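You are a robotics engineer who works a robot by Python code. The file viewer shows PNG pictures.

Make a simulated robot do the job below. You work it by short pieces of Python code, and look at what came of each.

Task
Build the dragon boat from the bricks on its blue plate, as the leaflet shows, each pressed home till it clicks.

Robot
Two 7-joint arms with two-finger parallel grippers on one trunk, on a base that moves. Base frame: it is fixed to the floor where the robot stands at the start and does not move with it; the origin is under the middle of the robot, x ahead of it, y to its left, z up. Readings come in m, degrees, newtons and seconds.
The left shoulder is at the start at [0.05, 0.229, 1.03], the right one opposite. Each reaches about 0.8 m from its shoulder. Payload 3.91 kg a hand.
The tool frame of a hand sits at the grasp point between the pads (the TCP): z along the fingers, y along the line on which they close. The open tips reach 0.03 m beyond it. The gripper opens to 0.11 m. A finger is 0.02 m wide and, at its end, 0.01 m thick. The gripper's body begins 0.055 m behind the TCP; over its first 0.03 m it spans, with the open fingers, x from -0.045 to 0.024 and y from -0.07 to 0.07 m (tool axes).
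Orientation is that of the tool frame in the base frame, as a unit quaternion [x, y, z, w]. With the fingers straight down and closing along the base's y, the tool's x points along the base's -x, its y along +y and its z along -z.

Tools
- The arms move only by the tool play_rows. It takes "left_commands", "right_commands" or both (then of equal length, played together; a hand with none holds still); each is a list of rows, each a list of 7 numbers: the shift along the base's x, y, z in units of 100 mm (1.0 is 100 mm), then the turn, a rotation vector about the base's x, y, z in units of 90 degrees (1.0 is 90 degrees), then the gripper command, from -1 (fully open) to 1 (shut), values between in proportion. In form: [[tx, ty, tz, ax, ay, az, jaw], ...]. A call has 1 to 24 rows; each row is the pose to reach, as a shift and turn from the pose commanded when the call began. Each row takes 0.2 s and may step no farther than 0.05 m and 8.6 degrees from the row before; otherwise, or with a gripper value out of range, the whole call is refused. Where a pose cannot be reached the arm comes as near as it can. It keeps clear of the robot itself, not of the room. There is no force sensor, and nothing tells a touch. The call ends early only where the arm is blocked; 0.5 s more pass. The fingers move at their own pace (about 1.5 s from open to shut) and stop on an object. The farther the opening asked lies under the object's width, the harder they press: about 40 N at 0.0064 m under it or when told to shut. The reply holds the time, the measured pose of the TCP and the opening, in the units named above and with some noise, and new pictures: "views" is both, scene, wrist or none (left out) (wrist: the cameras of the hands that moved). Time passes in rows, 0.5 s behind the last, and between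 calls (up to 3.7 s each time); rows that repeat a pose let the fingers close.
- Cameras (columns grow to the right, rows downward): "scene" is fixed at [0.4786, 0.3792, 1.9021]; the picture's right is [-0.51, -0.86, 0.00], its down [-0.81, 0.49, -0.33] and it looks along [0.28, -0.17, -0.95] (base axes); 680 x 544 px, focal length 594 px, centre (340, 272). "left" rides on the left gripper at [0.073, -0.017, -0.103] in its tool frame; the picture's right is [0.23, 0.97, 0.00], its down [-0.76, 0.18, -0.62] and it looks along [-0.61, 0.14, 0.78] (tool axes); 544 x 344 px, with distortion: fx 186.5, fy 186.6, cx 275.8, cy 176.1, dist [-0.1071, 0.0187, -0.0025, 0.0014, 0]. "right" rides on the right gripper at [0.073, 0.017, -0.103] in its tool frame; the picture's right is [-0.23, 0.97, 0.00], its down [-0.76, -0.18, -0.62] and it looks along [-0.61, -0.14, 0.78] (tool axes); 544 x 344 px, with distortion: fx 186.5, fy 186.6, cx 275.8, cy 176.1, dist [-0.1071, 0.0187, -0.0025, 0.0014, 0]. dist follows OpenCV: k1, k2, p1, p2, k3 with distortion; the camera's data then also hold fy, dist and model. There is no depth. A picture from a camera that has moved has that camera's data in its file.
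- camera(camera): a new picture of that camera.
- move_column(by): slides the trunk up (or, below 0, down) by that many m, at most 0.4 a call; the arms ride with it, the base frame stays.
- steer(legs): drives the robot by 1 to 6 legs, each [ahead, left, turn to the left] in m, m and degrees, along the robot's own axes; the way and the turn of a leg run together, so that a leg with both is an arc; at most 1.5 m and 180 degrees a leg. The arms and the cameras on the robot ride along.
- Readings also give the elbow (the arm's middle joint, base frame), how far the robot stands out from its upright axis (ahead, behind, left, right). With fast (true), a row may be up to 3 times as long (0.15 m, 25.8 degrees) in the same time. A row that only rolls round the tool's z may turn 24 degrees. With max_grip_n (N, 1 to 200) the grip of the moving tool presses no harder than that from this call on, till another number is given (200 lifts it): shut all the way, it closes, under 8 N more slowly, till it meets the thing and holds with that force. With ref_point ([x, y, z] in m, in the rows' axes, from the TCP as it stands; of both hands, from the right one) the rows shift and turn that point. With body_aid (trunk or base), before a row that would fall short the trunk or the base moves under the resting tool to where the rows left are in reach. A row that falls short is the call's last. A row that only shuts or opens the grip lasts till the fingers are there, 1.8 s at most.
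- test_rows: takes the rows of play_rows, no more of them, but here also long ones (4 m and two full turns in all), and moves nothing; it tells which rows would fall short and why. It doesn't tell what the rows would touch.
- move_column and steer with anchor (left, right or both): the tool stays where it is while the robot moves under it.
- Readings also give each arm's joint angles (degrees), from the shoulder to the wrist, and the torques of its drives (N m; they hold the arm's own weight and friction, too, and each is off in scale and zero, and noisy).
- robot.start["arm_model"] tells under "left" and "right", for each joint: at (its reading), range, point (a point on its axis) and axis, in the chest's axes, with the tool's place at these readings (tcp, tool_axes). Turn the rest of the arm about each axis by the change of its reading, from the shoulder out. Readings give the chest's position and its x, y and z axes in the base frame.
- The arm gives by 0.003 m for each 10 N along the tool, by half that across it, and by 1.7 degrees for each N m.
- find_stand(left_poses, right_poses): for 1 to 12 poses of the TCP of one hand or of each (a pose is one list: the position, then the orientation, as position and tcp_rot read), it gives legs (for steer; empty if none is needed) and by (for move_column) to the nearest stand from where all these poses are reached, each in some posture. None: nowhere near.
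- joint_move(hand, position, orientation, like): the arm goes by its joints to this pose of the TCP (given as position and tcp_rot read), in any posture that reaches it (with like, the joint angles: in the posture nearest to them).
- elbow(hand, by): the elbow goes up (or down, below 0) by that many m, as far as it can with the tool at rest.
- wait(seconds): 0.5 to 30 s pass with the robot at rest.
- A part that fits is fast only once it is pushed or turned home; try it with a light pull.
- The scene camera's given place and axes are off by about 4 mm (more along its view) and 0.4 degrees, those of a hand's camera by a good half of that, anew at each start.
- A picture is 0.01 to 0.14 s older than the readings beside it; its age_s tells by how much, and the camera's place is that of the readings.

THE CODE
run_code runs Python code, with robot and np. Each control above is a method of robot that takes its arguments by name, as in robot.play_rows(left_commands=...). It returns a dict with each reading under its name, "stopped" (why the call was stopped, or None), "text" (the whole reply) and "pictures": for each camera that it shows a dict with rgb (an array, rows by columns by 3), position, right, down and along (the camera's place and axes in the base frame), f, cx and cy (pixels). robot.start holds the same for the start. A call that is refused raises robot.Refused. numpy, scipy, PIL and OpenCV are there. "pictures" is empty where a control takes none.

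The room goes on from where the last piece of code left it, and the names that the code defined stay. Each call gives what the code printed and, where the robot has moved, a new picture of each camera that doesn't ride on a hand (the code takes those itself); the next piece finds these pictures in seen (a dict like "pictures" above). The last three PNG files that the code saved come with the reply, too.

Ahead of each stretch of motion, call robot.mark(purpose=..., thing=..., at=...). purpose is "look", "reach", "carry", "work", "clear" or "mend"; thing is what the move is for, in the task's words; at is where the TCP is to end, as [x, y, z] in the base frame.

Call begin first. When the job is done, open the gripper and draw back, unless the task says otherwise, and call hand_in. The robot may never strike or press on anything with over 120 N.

Request:
begin()

```text
The code runs in /workdir/runs/start0.
time_s: 0.0
left_position: [0.3796, 0.2656, 1.0576]
left_tcp_rot: [0.001, 1.0, 0.0, 0.0]
left_grip_width: 0.1101
left_joint angles: [-20.9, 132.6, 42.6, 106.4, 131.6, -90.9, 40.4]
left_joint torques: [7.61, 4.29, 3.77, -3.17, 0.02, -0.1, -0.05]
left_elbow: [0.1426, 0.4471, 1.2296]
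right_position: [0.3509, -0.033, 1.1041]
right_tcp_rot: [0.0, 1.0, 0.0, 0.0]
right_grip_width: 0.1098
right_joint angles: [113.9, 16.8, -67.9, 93.8, -62.5, 115.2, -92.1]
right_joint torques: [11.94, 0.05, 4.46, -1.67, 0.01, -0.01, -0.05]
right_elbow: [0.3248, -0.2993, 1.1601]
trunk travel left (down, up): [-0.25, 0.253]
robot x, y, heading: [0.0005, 0.0005, -0.0]
stands out: [0.428, 0.295, 0.523, 0.366]
chest position: [-0.0008, 0.0009, 1.0294]
chest axes: [[1.0, 0.0, 0.0], [0.0, 1.0, 0.0], [0.0, 0.0, 1.0]]
at 0 s; pictures: scene
```

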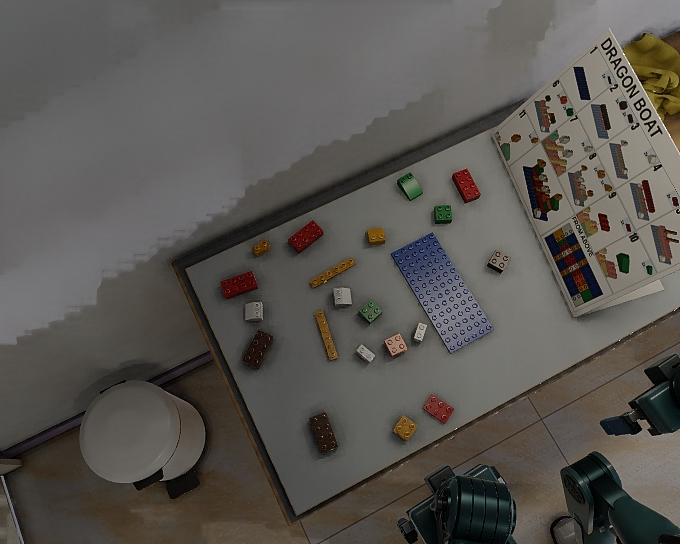

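```python
import numpy as np, cv2
from PIL import Image
print(robot.start.keys())
for k,v in robot.start.items():
    if k!='pictures': print(k, v)
P={}
for c in ['scene','left','right']:
    r=robot.camera(camera=c)
    p=r['pictures'][c]
    P[c]=p
    print(c,{k:v for k,v in p.items() if k!='rgb'})
    im=Image.fromarray(p['rgb'])
    im.resize((im.width*2,im.height*2),Image.LANCZOS).save(f'{c}.png')
```

```text
dict_keys(['stopped', 'text', 'time_s', 'left_position', 'left_tcp_rot', 'left_grip_width', 'left_joint angles', 'left_joint torques', 'left_elbow', 'right_position', 'right_tcp_rot', 'right_grip_width', 'right_joint angles', 'right_joint torques', 'right_elbow', 'trunk travel left (down, up)', 'robot x, y, heading', 'stands out', 'chest position', 'chest axes', 'pictures', 'arm_model'])
stopped None
text time_s: 0.0
left_position: [0.3796, 0.2656, 1.0576]
left_tcp_rot: [0.001, 1.0, 0.0, 0.0]
left_grip_width: 0.1101
left_joint angles: [-20.9, 132.6, 42.6, 106.4, 131.6, -90.9, 40.4]
left_joint torques: [7.61, 4.29, 3.77, -3.17, 0.02, -0.1, -0.05]
left_elbow: [0.1426, 0.4471, 1.2296]
right_position: [0.3509, -0.033, 1.1041]
right_tcp_rot: [0.0, 1.0, 0.0, 0.0]
right_grip_width: 0.1098
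right_joint angles: [113.9, 16.8, -67.9, 93.8, -62.5, 115.2, -92.1]
right_joint torques: [11.94, 0.05, 4.46, -1.67, 0.01, -0.01, -0.05]
right_elbow: [0.3248, -0.2993, 1.1601]
trunk travel left (down, up): [-0.25, 0.253]
robot x, y, heading: [0.0005, 0.0005, -0.0]
stands out: [0.428, 0.295, 0.523, 0.366]
chest position: [-0.0008, 0.0009, 1.0294]
chest axes: [[1.0, 0.0, 0.0], [0.0, 1.0, 0.0], [0.0, 0.0, 1.0]]
time_s 0.0
left_position [0.3796, 0.2656, 1.0576]
left_tcp_rot [0.001, 1.0, 0.0, 0.0]
left_grip_width 0.1101
left_joint angles [-20.9, 132.6, 42.6, 106.4, 131.6, -90.9, 40.4]
left_joint torques [7.61, 4.29, 3.77, -3.17, 0.02, -0.1, -0.05]
left_elbow [0.1426, 0.4471, 1.2296]
right_position [0.3509, -0.033, 1.1041]
right_tcp_rot [0.0, 1.0, 0.0, 0.0]
right_grip_width 0.1098
right_joint angles [113.9, 16.8, -67.9, 93.8, -62.5, 115.2, -92.1]
right_joint torques [11.94, 0.05, 4.46, -1.67, 0.01, -0.01, -0.05]
right_elbow [0.3248, -0.2993, 1.1601]
trunk travel left (down, up) [-0.25, 0.253]
robot x, y, heading [0.0005, 0.0005, -0.0]
stands out [0.428, 0.295, 0.523, 0.366]
chest position [-0.0008, 0.0009, 1.0294]
chest axes [[1.0, 0.0, 0.0], [0.0, 1.0, 0.0], [0.0, 0.0, 1.0]]
arm_model {'left': {'at': [-20.92, 132.62, 42.57, 106.41, 131.59, -90.86, 40.35], 'range': [[-66.0, 170.0], [-23.0, 147.0], [-147.0, 147.0], [2.0, 144.0], [-164.0, 164.0], [-115.0, 115.0], [-172.0, 172.0]], 'point': [[0.05, 0.1646, 0.0], [0.05, 0.229, 0.0], [0.0725, 0.2974, 0.0588], [0.1422, 0.448, 0.2001], [0.2249, 0.3974, 0.2148], [0.3804, 0.2653, 0.2179], [0.3804, 0.2653, 0.1629]], 'axis': [[0.0, -1.0, 0.0], [0.9341, 0.0, -0.357], [-0.2417, -0.7359, -0.6325], [0.4384, 0.4987, -0.7477], [-0.7621, 0.6472, -0.0152], [-0.6473, -0.7622, -0.0002], [-0.0002, 0.0, 1.0]], 'slides': [False, False, False, False, False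, False, False], 'tcp': [0.3805, 0.2653, 0.0279], 'tool_axes': [[-1.0, -0.0002, -0.0002], [-0.0002, 1.0, 0.0], [0.0002, 0.0, -1.0]]}, 'right': {'at': [113.91, 16.76, -67.88, 93.8, -62.55, 115.16, -92.08], 'range': [[-66.0, 170.0], [-23.0, 147.0], [-147.0, 147.0], [2.0, 144.0], [-164.0, 164.0], [-115.0, 115.0], [-172.0, 172.0]], 'point': [[0.05, -0.1646, 0.0], [0.05, -0.229, 0.0], [0.1314, -0.2558, 0.0361], [0.3232, -0.3007, 0.1293], [0.344, -0.2185, 0.1786], [0.3508, -0.034, 0.2654], [0.3509, -0.034, 0.2104]], 'axis': [[0.0, -1.0, 0.0], [0.4053, 0.0, -0.9142], [0.8753, -0.2884, 0.388], [-0.4747, -0.3605, 0.8029], [0.0336, 0.9042, 0.4258], [-0.9993, 0.0371, -0.0001], [0.0001, 0.0007, -1.0]], 'slides': [False, False, False, False, False, False, False], 'tcp': [0.3509, -0.0339, 0.0754], 'tool_axes': [[-1.0, 0.0008, -0.0001], [0.0008, 1.0, 0.0007], [0.0001, 0.0007, -1.0]]}}
scene {'position': array([0.4786, 0.3792, 1.9021]), 'right': array([-0.5148, -0.8573,  0.    ]), 'down': array([-0.8103,  0.4866, -0.3267]), 'along': array([ 0.2801, -0.1682, -0.9451]), 'f': 594.0, 'cx': 340.0, 'cy': 272.0, 'age_s': 0.026}
left {'position': array([0.3073, 0.2478, 1.16  ]), 'right': array([-2.275e-01,  9.738e-01, -5.000e-04]), 'down': array([0.7612, 0.1781, 0.6236]), 'along': array([ 0.6073,  0.1416, -0.7818]), 'f': 186.5, 'cx': 275.8, 'cy': 176.1, 'fy': 186.6, 'dist': array([-0.1071,  0.0187, -0.0025,  0.0014,  0.    ]), 'model': 'radial', 'age_s': 0.02}
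right {'position': array([ 0.2762, -0.0162,  1.2093]), 'right': array([ 2.285e-01,  9.736e-01, -1.000e-04]), 'down': array([ 0.7612, -0.1787,  0.6234]), 'along': array([ 0.6068, -0.1425, -0.7819]), 'f': 186.5, 'cx': 275.8, 'cy': 176.1, 'fy': 186.6, 'dist': array([-0.1071,  0.0187, -0.0025,  0.0014,  0.    ]), 'model': 'radial', 'age_s': 0.037}
at 0 s; pictures: scene.png, left.png, right.png
```

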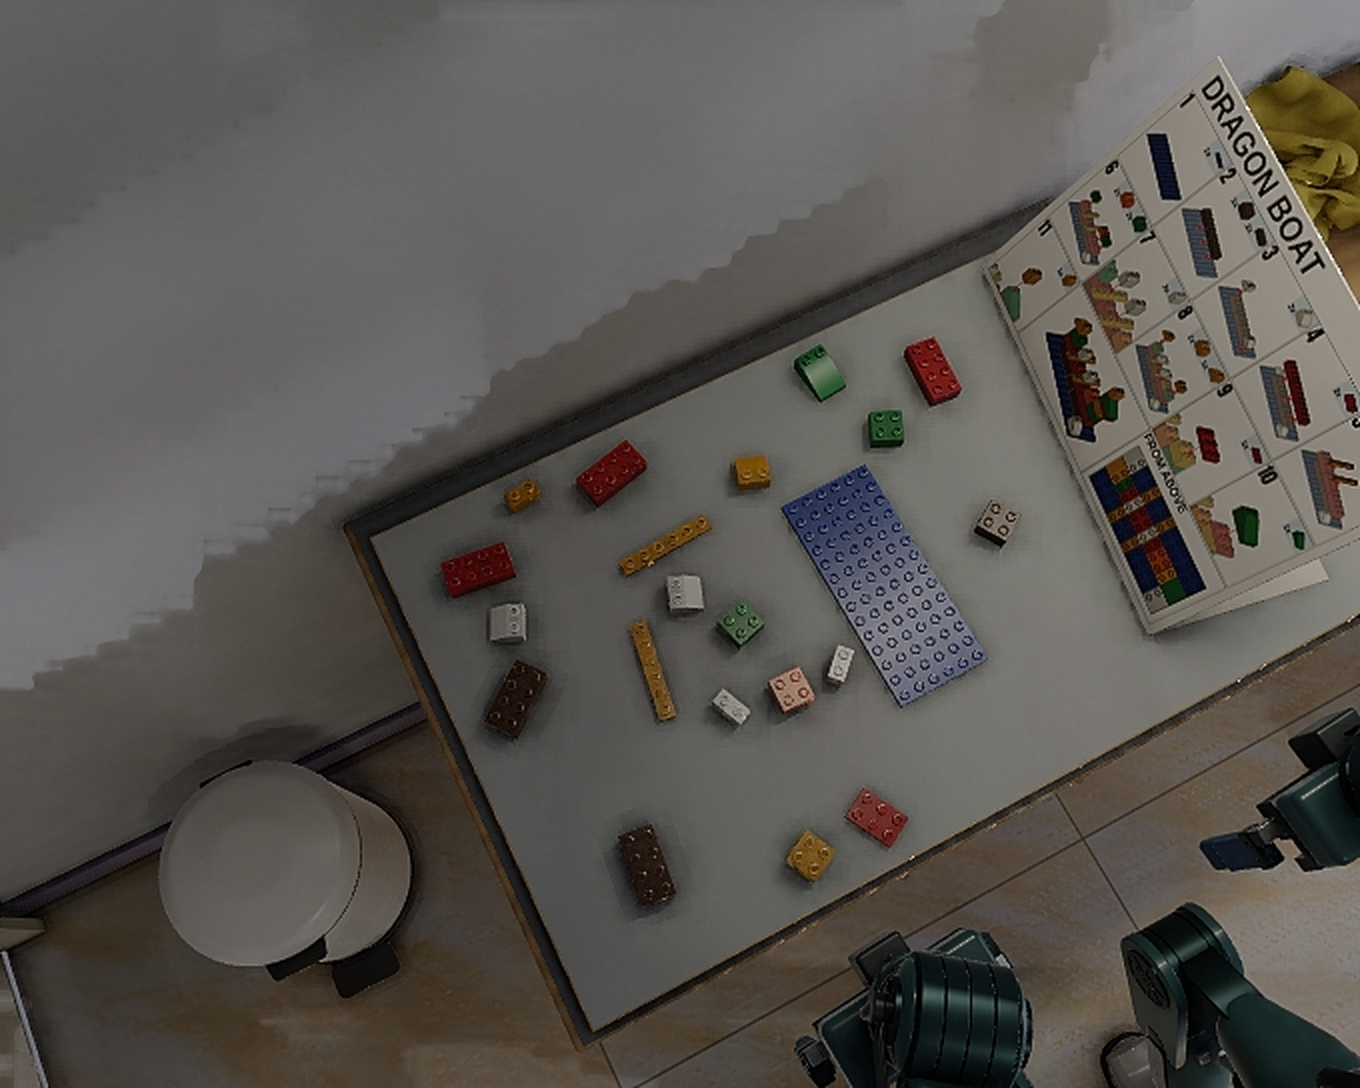

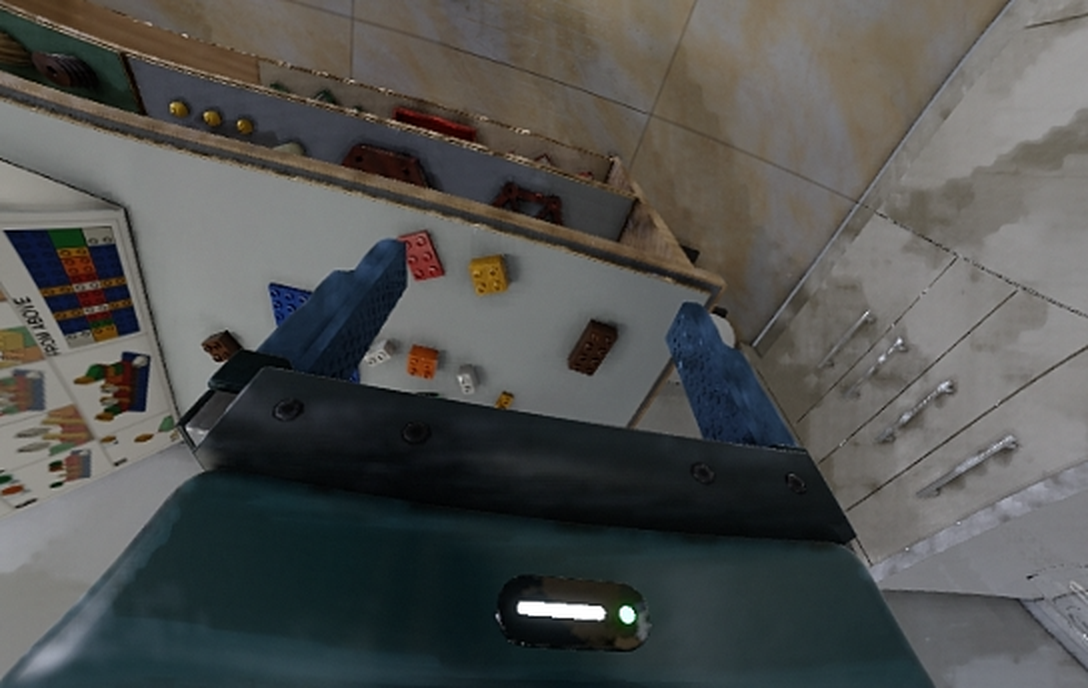

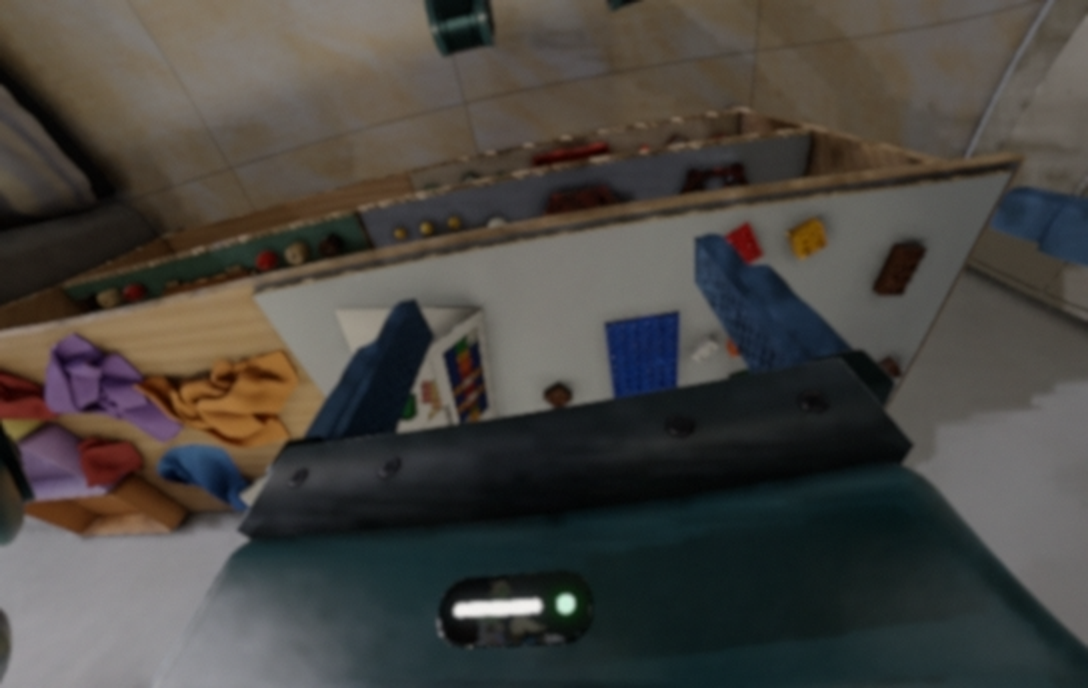

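```python
def avg(c,n=8):
    acc=0
    for i in range(n):
        p=robot.camera(camera=c)['pictures'][c]
        acc=acc+p['rgb'].astype(float)
    p=dict(p); p['rgb']=acc/n
    return p
S0=avg('scene',12)
a=robot.camera(camera='scene')['pictures']['scene']['rgb'].astype(float)
print(np.std(a-S0['rgb']))
def save(img,name,gain=1.0,gamma=1.0):
    x=np.clip(np.asarray(img,float)*gain/255,0,1)**gamma*255
    Image.fromarray(x.astype(np.uint8)).save(name)
def crop(p,x0,y0,x1,y1,s):
    return cv2.resize(np.asarray(p['rgb'],np.float32)[y0:y1,x0:x1],None,fx=s,fy=s,interpolation=cv2.INTER_CUBIC)
# leaflet rectification
src=np.float32([[610,29],[610+107,29+174],[575,317],[491,135]])
dst=np.float32([[0,0],[1400,0],[1400,1000],[0,1000]])
H=cv2.getPerspectiveTransform(src,dst)
save(cv2.warpPerspective(S0['rgb'].astype(np.float32),H,(1400,1000),flags=cv2.INTER_CUBIC),'leaf.png',1.7,0.85)
save(crop(S0,200,150,530,470,4),'bricks.png',1.5,0.9)
```

```text
0.7982147942638629
at 0 s; pictures: leaf.png, bricks.png
```

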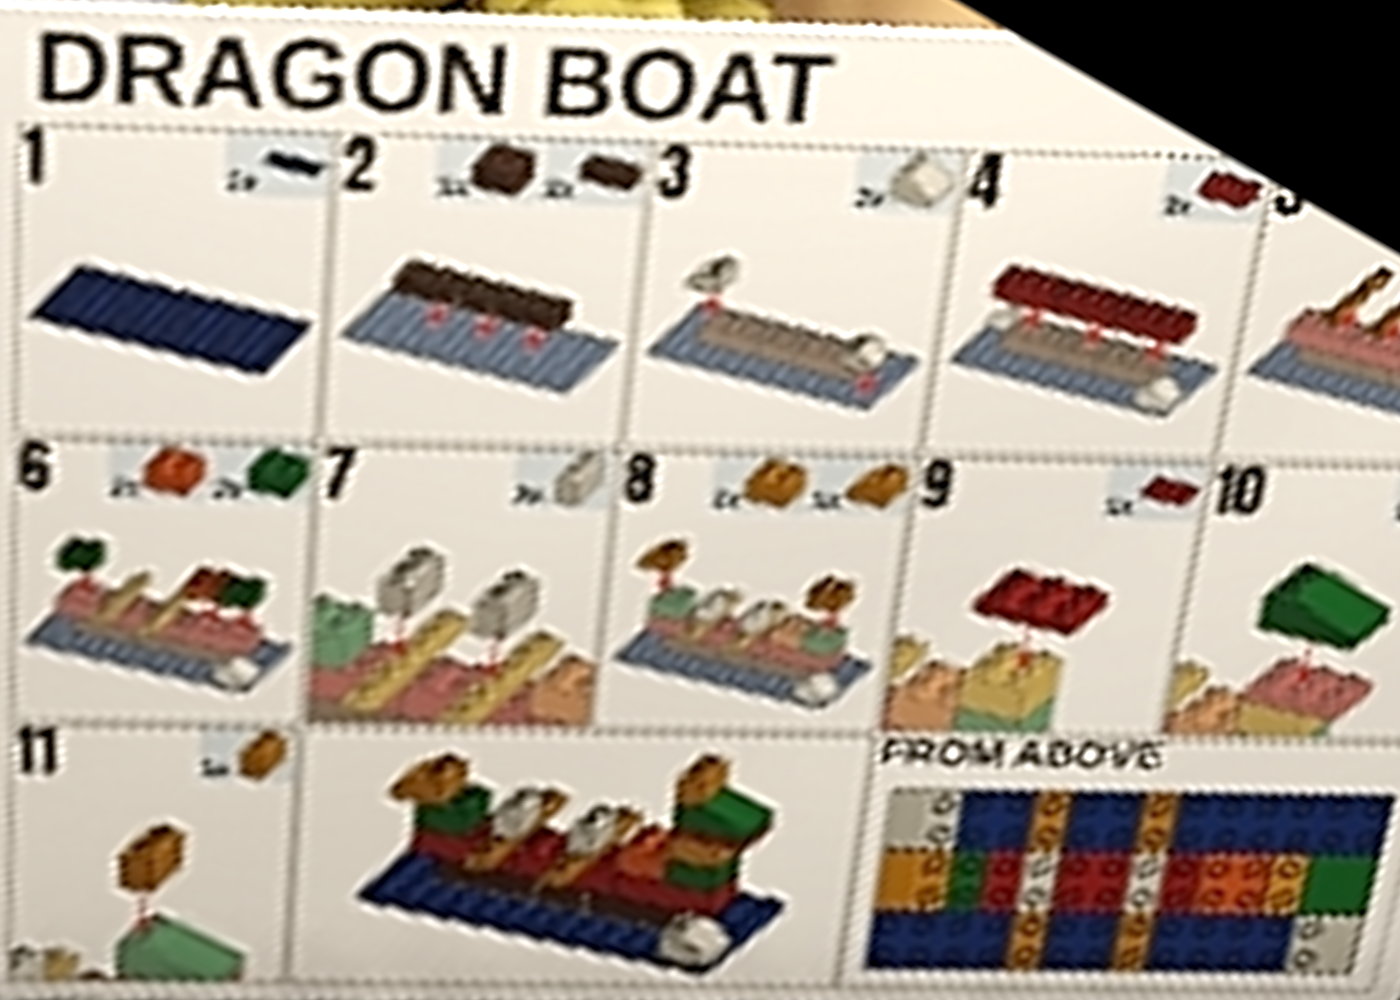

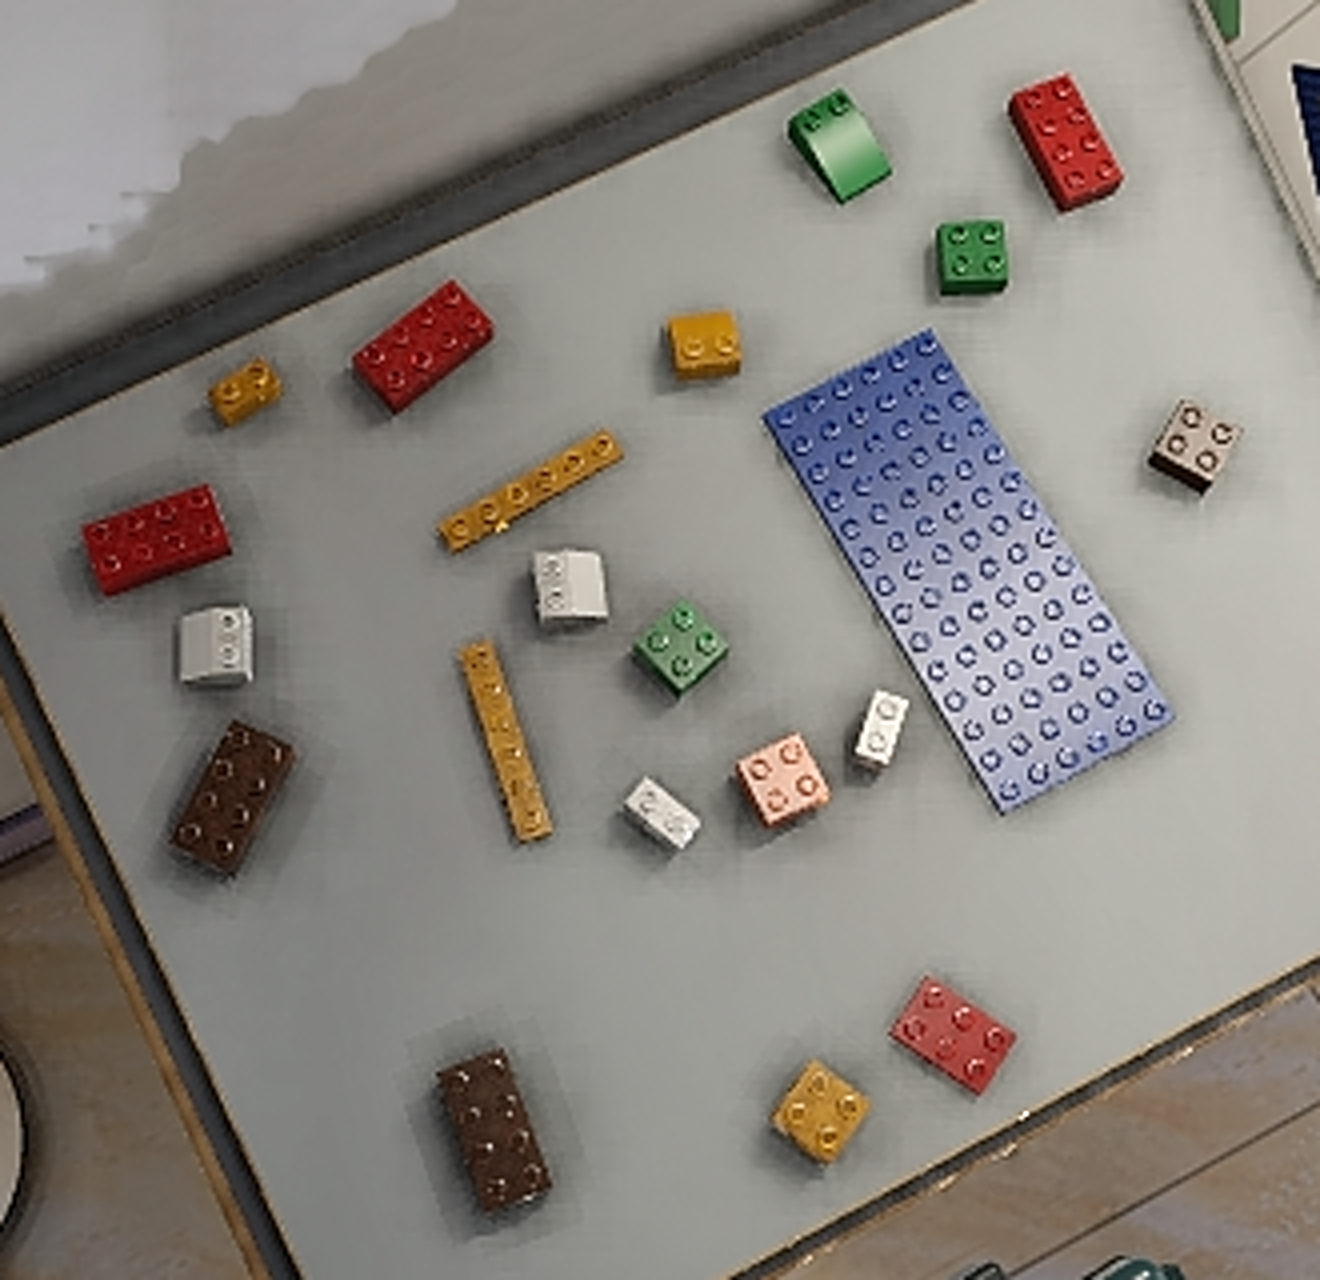

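```python
from scipy.spatial.transform import Rotation as Rot
from scipy.optimize import least_squares
def camR(p): return np.array([p['right'],p['down'],p['along']],float)
def camK(p): return np.array([[p['f'],0,p['cx']],[0,p.get('fy',p['f']),p['cy']],[0,0,1.]])
def proj(p,X):
    X=np.atleast_2d(np.asarray(X,float))
    c=(X-np.asarray(p['position']))@camR(p).T
    x=c[:,0]/c[:,2]; y=c[:,1]/c[:,2]
    if 'dist' in p:
        k1,k2,p1,p2,k3=p['dist']
        r2=x*x+y*y
        d=1+k1*r2+k2*r2*r2+k3*r2**3
        x,y=x*d+2*p1*x*y+p2*(r2+2*x*x), y*d+p1*(r2+2*y*y)+2*p2*x*y
    return np.stack([p['f']*x+p['cx'],p.get('fy',p['f'])*y+p['cy']],1)
def ray(p,uv):
    uv=np.atleast_2d(np.asarray(uv,float))
    xd=(uv[:,0]-p['cx'])/p['f']; yd=(uv[:,1]-p['cy'])/p.get('fy',p['f'])
    x,y=xd.copy(),yd.copy()
    if 'dist' in p:
        k1,k2,p1,p2,k3=p['dist']
        for i in range(50):
            r2=x*x+y*y
            d=1+k1*r2+k2*r2*r2+k3*r2**3
            x,y=(xd-2*p1*x*y-p2*(r2+2*x*x))/d,(yd-p1*(r2+2*y*y)-2*p2*x*y)/d
    d=np.stack([x,y,np.ones_like(x)],1)@camR(p)
    return d/np.linalg.norm(d,axis=1,keepdims=True)
def onz(p,uv,z):
    d=ray(p,uv); o=np.asarray(p['position'])
    t=(z-o[2])/d[:,2]
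    return o+d*t[:,None]
def tri(obs):
    A=np.zeros((3,3));b=np.zeros(3)
    for p,uv in obs:
        d=ray(p,uv)[0];M=np.eye(3)-np.outer(d,d);A+=M;b+=M@np.asarray(p['position'])
    X=np.linalg.solve(A,b)
    return X,[np.round(proj(p,X)[0]-uv,2) for p,uv in obs]
L0=avg('left',8); R0=avg('right',8)
def s4(x,y): return np.array([200+(x+.5)/4-.5,150+(y+.5)/4-.5])
print(tri([(S0,s4(822,1110)),(L0,np.array([487,274])/2-.25),(R0,np.array([808,239])/2-.25)]))
print(tri([(S0,s4(785,775)),(L0,np.array([423,362])/2-.25)]))
print(tri([(S0,s4(495,1128)),(L0,np.array([594,349])/2-.25),(R0,np.array([900,270])/2-.25)]))
print(tri([(S0,s4(1174,716)),(L0,np.array([268,283])/2-.25),(R0,np.array([606,322])/2-.25)]))
save(crop(L0,0,60,380,230,4),'left.png',1.4,0.9)
save(crop(S0,380,220,505,365,9),'plate.png',1.4,0.9)
```

```text
(array([0.48940859, 0.23055356, 0.81643535]), [array([ 3.55, -0.95]), array([4.02, 0.59]), array([-0.96,  0.92])])
(array([0.62691522, 0.16388475, 0.81326833]), [array([ 2.21, -1.19]), array([1.96, 0.22])])
(array([0.5581914 , 0.36250516, 0.81362279]), [array([ 1.6 , -0.11]), array([ 2.28, -0.11]), array([-1.35,  1.17])])
(array([ 0.55361009, -0.00968586,  0.81243614]), [array([ 3.74, -0.23]), array([3.28, 0.48]), array([0.24, 0.76])])
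at 0 s; pictures: left.png, plate.png
```

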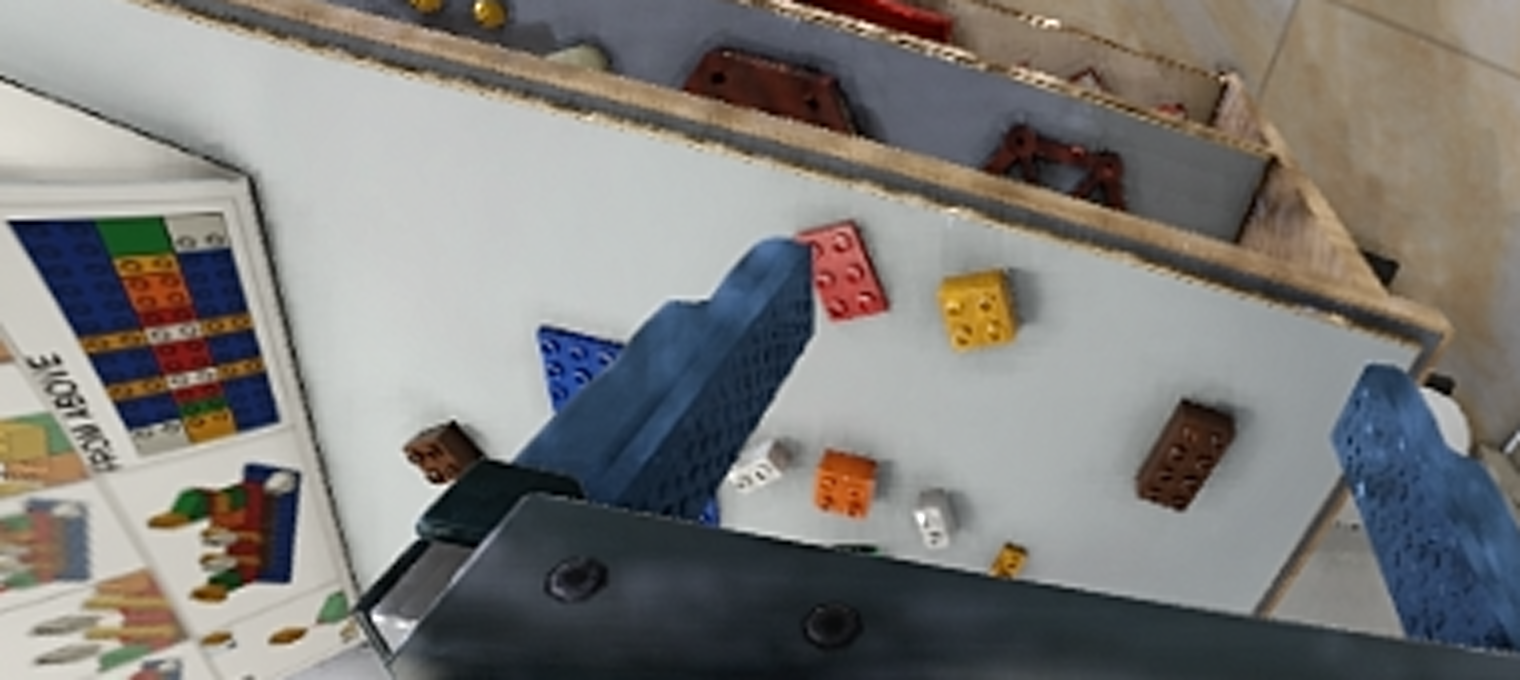

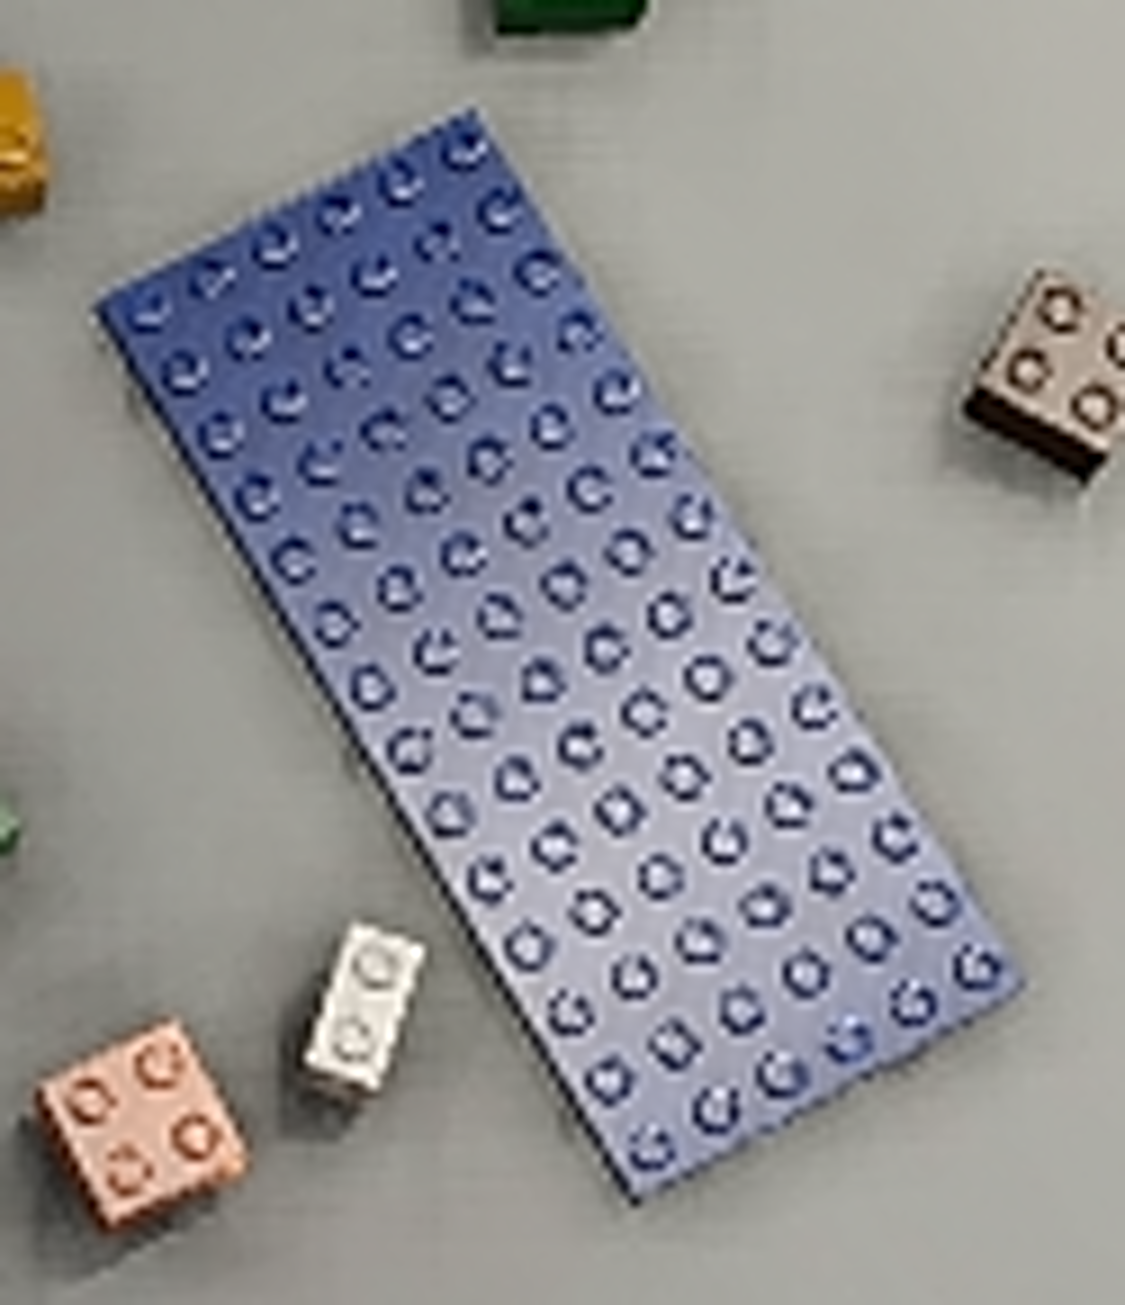

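```python
def s9(x,y): return np.array([380+(x+.5)/9-.5,220+(y+.5)/9-.5])
cs=np.array([s9(147,312),s9(466,149),s9(977,967),s9(650,1147)])
for z in [0.78,0.80,0.82]:
    W=onz(S0,cs,z); print(z,np.round(W,4).tolist(),[np.linalg.norm(W[i]-W[(i+1)%4])/n*1000 for i,n in zip(range(4),[5,13,5,13])])
pts={'brownA':(495,1128),'brownB':(233,795),'brown22':(1199,438),'wsA':(572,583),'wsB':(216,643),'redA':(1068,138),'redB':(423,342),'redC':(156,533),'oarA':(532,487),'oarB':(505,740),'orange':(785,775),'greenA':(682,642),'greenB':(974,251),'w12A':(882,724),'w12B':(662,810),'y22':(822,1110),'yslope':(706,340),'red23':(954,1033),'gcurve':(840,143),'y12':(245,387)}
for k,v in pts.items(): print(k,np.round(onz(S0,s4(*v),0.82)[0],4))
print('table',onz(S0,[[186,270],[297,516],[679,307],[490,132]],0.80))
print('leaf',onz(S0,[[575,317],[491,135],[664,289]],0.80))
# top view rectification
def topview(p,z,x0,x1,y0,y1,res):
    xs=np.arange(x1,x0,-res); ys=np.arange(y1,y0,-res)
    XX,YY=np.meshgrid(xs,ys,indexing='ij')
    uv=proj(p,np.stack([XX.ravel(),YY.ravel(),np.full(XX.size,z)],1)).astype(np.float32)
    return cv2.remap(np.asarray(p['rgb'],np.float32),uv[:,0].reshape(XX.shape),uv[:,1].reshape(XX.shape),cv2.INTER_CUBIC)
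save(topview(S0,0.81,0.35,1.05,-0.5,0.55,0.0007),'top.png',1.5,0.9)
```

```text
0.78 [[0.7856, 0.0632, 0.78], [0.7816, -0.0203, 0.78], [0.5669, -0.0084, 0.78], [0.5707, 0.0742, 0.78]] [np.float64(16.703956730874054), np.float64(16.546860015550067), np.float64(16.540884167500028), np.float64(16.55776581649565)]
0.8 [[0.7801, 0.0688, 0.8], [0.7762, -0.0131, 0.8], [0.5653, -0.0015, 0.8], [0.569, 0.0797, 0.8]] [np.float64(16.406230026821408), np.float64(16.251933359894593), np.float64(16.24606402370714), np.float64(16.26264477886094)]
0.82 [[0.7747, 0.0744, 0.82], [0.7708, -0.006, 0.82], [0.5637, 0.0054, 0.82], [0.5674, 0.0851, 0.82]] [np.float64(16.10850332276877), np.float64(15.957006704239127), np.float64(15.951243879914243), np.float64(15.96752374122623)]
brownA [0.559  0.3651 0.82  ]
brownB [0.7495 0.3933 0.82  ]
brown22 [ 0.6626 -0.0924  0.82  ]
wsA [0.7564 0.2066 0.82  ]
wsB [0.8175 0.3656 0.82  ]
redA [ 0.8288 -0.1311  0.82  ]
redB [0.9003 0.2055 0.82  ]
redC [0.8804 0.3644 0.82  ]
oarA [0.8077 0.1982 0.82  ]
oarB [0.7072 0.2726 0.82  ]
orange [0.6262 0.1699 0.82  ]
greenA [0.7048 0.1771 0.82  ]
greenB [ 0.8013 -0.0548  0.82  ]
w12A [0.6233 0.1181 0.82  ]
w12B [0.6416 0.2273 0.82  ]
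y22 [0.4913 0.2373 0.82  ]
yslope [0.8295 0.0855 0.82  ]
red23 [0.4889 0.1686 0.82  ]
gcurve [ 0.8861 -0.0303  0.82  ]
y12 [0.9245 0.292  0.82  ]
table [[ 0.96461553  0.44040459  0.8       ]
 [ 0.46278907  0.47492357  0.8       ]
 [ 0.40837811 -0.33941406  0.8       ]
 [ 0.91161929 -0.25478587  0.8       ]]
leaf [[ 0.49569879 -0.15546239  0.8       ]
 [ 0.90451392 -0.25229786  0.8       ]
 [ 0.45101384 -0.33889637  0.8       ]]
at 0 s; pictures: top.png
```

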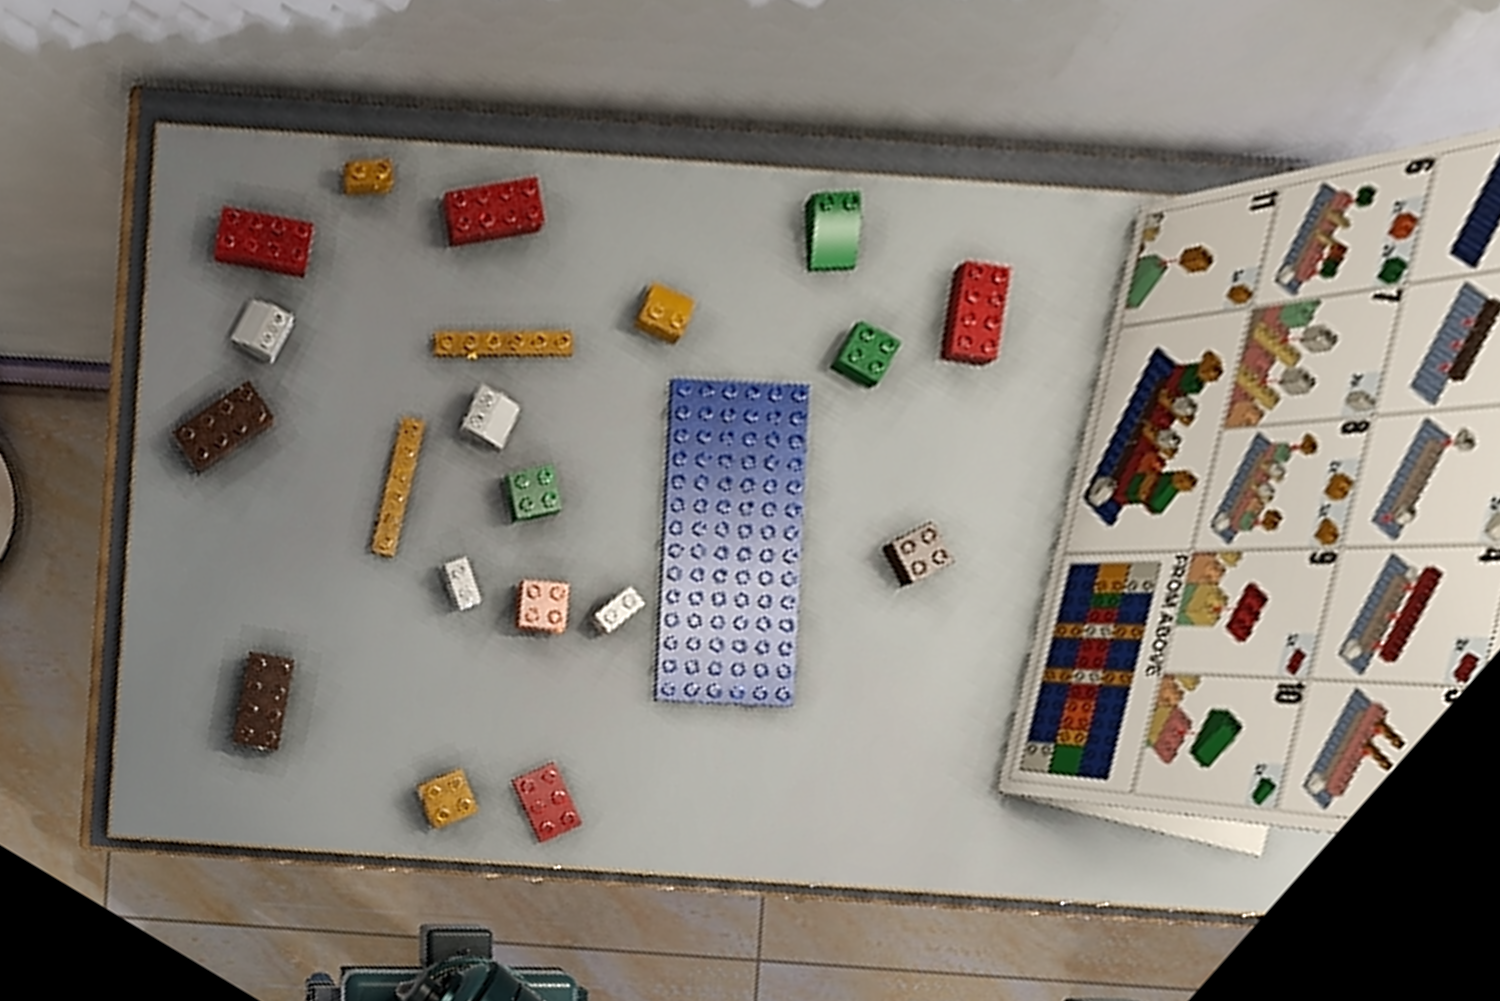

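```python
def Rdown(yaw,tilt=0):
    # yaw 0: closing along base y, camera toward -x. tilt>0: fingers lean forward (away from the camera side)
    return Rot.from_euler('z',yaw,degrees=True)*Rot.from_euler('y',-tilt,degrees=True)*Rot.from_quat([0,1,0,0])
def pose(x,y,z,yaw,tilt=0): return [x,y,z]+[float(v) for v in Rdown(yaw,tilt).as_quat()]
print(Rdown(0,20).as_matrix())
for nm,ps in {'plate':[pose(0.57,0.04,0.85,0),pose(0.78,0.04,0.85,0)],'redB':[pose(0.90,0.205,0.84,-80)],'redC':[pose(0.88,0.364,0.84,-95)],'y12':[pose(0.9245,0.292,0.84,0)],'gcurve':[pose(0.886,-0.03,0.84,0)],'redA':[pose(0.83,-0.13,0.84,0)]}.items():
    try:
        r=robot.find_stand(left_poses=ps)
        print(nm,r['text'])
    except Exception as e: print(nm,e)
print('bin',onz(S0,[[128,430]],0.3),onz(S0,[[185,480]],0.02))
save(crop(R0,120,0,420,150,4),'right.png',1.4,0.9)
```

```text
[[-0.93969262  0.          0.34202014]
 [ 0.          1.          0.        ]
 [-0.34202014  0.         -0.93969262]]
plate legs: [[0.075, 0.0, 0.0], [0.0, 0.0, -60.0]]
by: 0.0
redB legs: [[0.15, 0.375, 0.0], [0.0, 0.0, -90.0]]
by: 0.0
redC legs: [[0.15, 0.375, 0.0], [0.0, 0.0, -60.0]]
by: 0.0
y12 legs: [[0.15, 0.375, 0.0], [0.0, 0.0, -90.0]]
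by: 0.0
gcurve legs: None
by: None
redA legs: [[0.075, -0.15, 0.0], [0.0, 0.0, -60.0]]
by: 0.0
bin [[0.86406493 0.7940146  0.3       ]] [[0.71076164 0.78048637 0.02      ]]
at 0 s; pictures: scene, right.png
```

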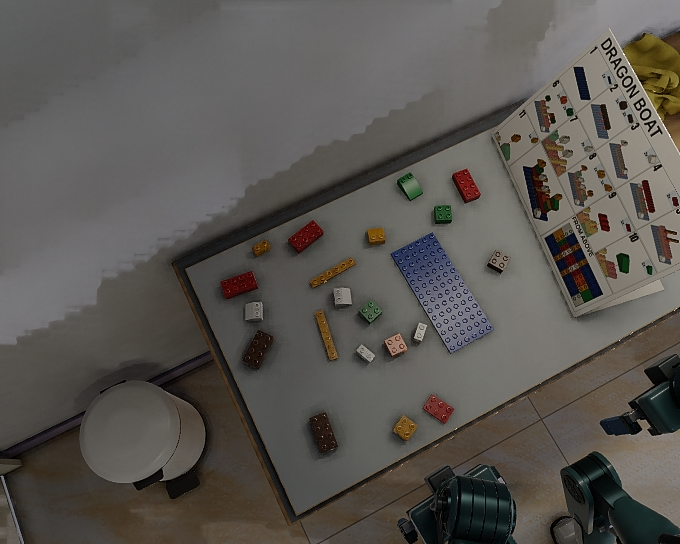

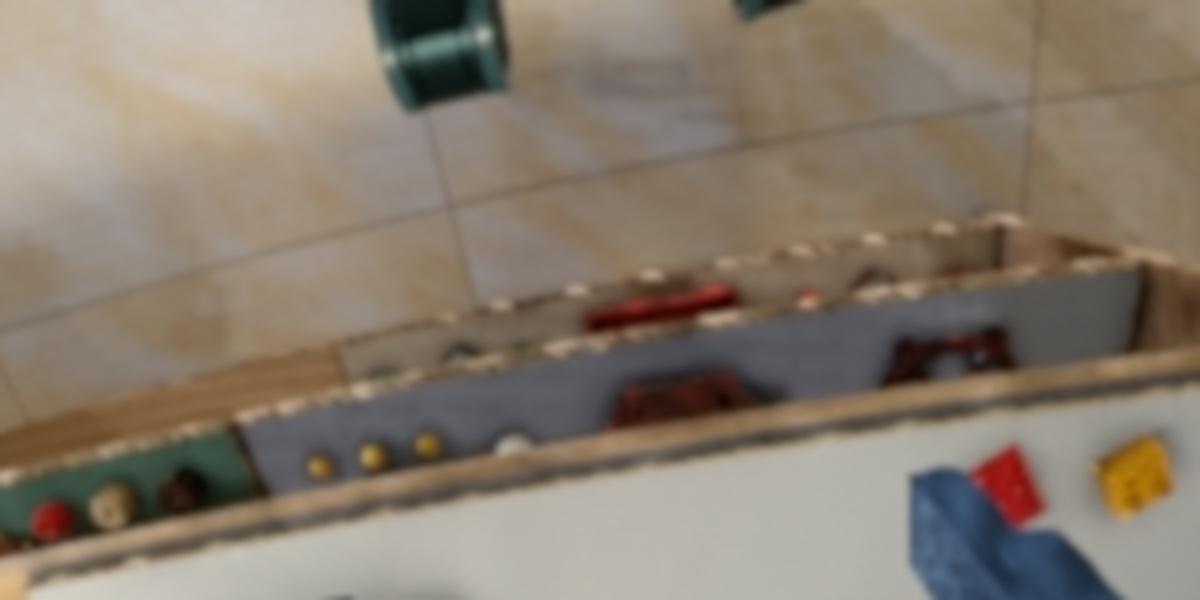

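```python
print('wheel',onz(R0,[[230,25],[215,5],[245,5],[312,2]],0.05))
print('shelf foot',onz(R0,[[120+1000/4,220/4],[120+340/4,345/4]],0.05))
AM=robot.start['arm_model']['left']
A_at=np.array(AM['at']);A_pt=np.array(AM['point']);A_ax=np.array(AM['axis']);A_ax/=np.linalg.norm(A_ax,axis=1,keepdims=True);A_rg=np.array(AM['range'])
A_tcp=np.array(AM['tcp']);A_R=np.array(AM['tool_axes']).T
def rod(a,t):
    K=np.array([[0,-a[2],a[1]],[a[2],0,-a[0]],[-a[1],a[0],0]]);return np.eye(3)+np.sin(t)*K+(1-np.cos(t))*K@K
def fk(q,full=False):
    R=np.eye(3);t=np.zeros(3);pts=[];axs=[]
    for i in range(7):
        pts.append(R@A_pt[i]+t);axs.append(R@A_ax[i])
        Ri=rod(A_ax[i],np.radians(q[i]-A_at[i]))
        t=t+R@(A_pt[i]-Ri@A_pt[i]);R=R@Ri
    if full: return R@A_tcp+t,R@A_R,np.array(pts),np.array(axs)
    return R@A_tcp+t,R@A_R
p,R,pts,axs=fk(np.zeros(7),True);print(np.round(p,3),np.round(R,2),np.round(pts,3),np.round(axs,2),sep='\n')
for e in [2,10,20,30,45,60,90,120,144]:
    p,R,pts,axs=fk([0,0,0,e,0,0,0],True);print(e,np.linalg.norm(pts[5]-pts[1]))
for x,y in [(0.86,-0.03),(0.84,-0.03),(0.87,0.1),(0.89,0.1),(0.91,0.1),(0.93,0.2),(0.95,0.3)]:
    r=robot.find_stand(left_poses=[pose(x,y,0.86,0)]);print(x,y,r['legs'],r['by'])
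```

```text
wheel [[ 0.17406506 -0.23137769  0.05      ]
 [ 0.07561218 -0.27445422  0.05      ]
 [ 0.11406158 -0.13264005  0.05      ]
 [ 0.17655994  0.18458034  0.05      ]]
shelf foot [[ 0.4695814   0.46798947  0.05      ]
 [ 0.42013503 -0.48089257  0.05      ]]
[ 0.05   0.229 -0.8  ]
[[-1.  0. -0.]
 [ 0.  1. -0.]
 [ 0. -0. -1.]]
[[ 0.05   0.165  0.   ]
 [ 0.05   0.229  0.   ]
 [ 0.05   0.229 -0.093]
 [ 0.07   0.229 -0.31 ]
 [ 0.05   0.229 -0.406]
 [ 0.05   0.229 -0.61 ]
 [ 0.05   0.229 -0.665]]
[[ 0. -1.  0.]
 [ 1.  0.  0.]
 [-0.  0.  1.]
 [-0. -1.  0.]
 [ 0. -0.  1.]
 [-0. -1.  0.]
 [ 0.  0.  1.]]
2 0.6106717007200002
10 0.6112276306196132
20 0.6077371261218174
30 0.5996226249456188
45 0.5789256060111393
60 0.5483262740558551
90 0.45967814372620397
120 0.33973150688993486
144 0.2267032193610884
0.86 -0.03 [[0.075, -0.075, 0.0], [0.0, 0.0, -60.0]] 0.0
0.84 -0.03 [[0.075, -0.075, 0.0], [0.0, 0.0, -60.0]] 0.0
0.87 0.1 [[0.075, 0.0, 0.0], [0.0, 0.0, -60.0]] 0.0
0.89 0.1 [[0.15, 0.375, 0.0], [0.0, 0.0, -90.0]] 0.0
0.91 0.1 [[0.15, 0.375, 0.0], [0.0, 0.0, -90.0]] 0.0
0.93 0.2 [[0.15, 0.375, 0.0], [0.0, 0.0, -90.0]] 0.0
0.95 0.3 [[0.15, 0.375, 0.0], [0.0, 0.0, -90.0]] 0.0
at 0 s; pictures: scene
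```

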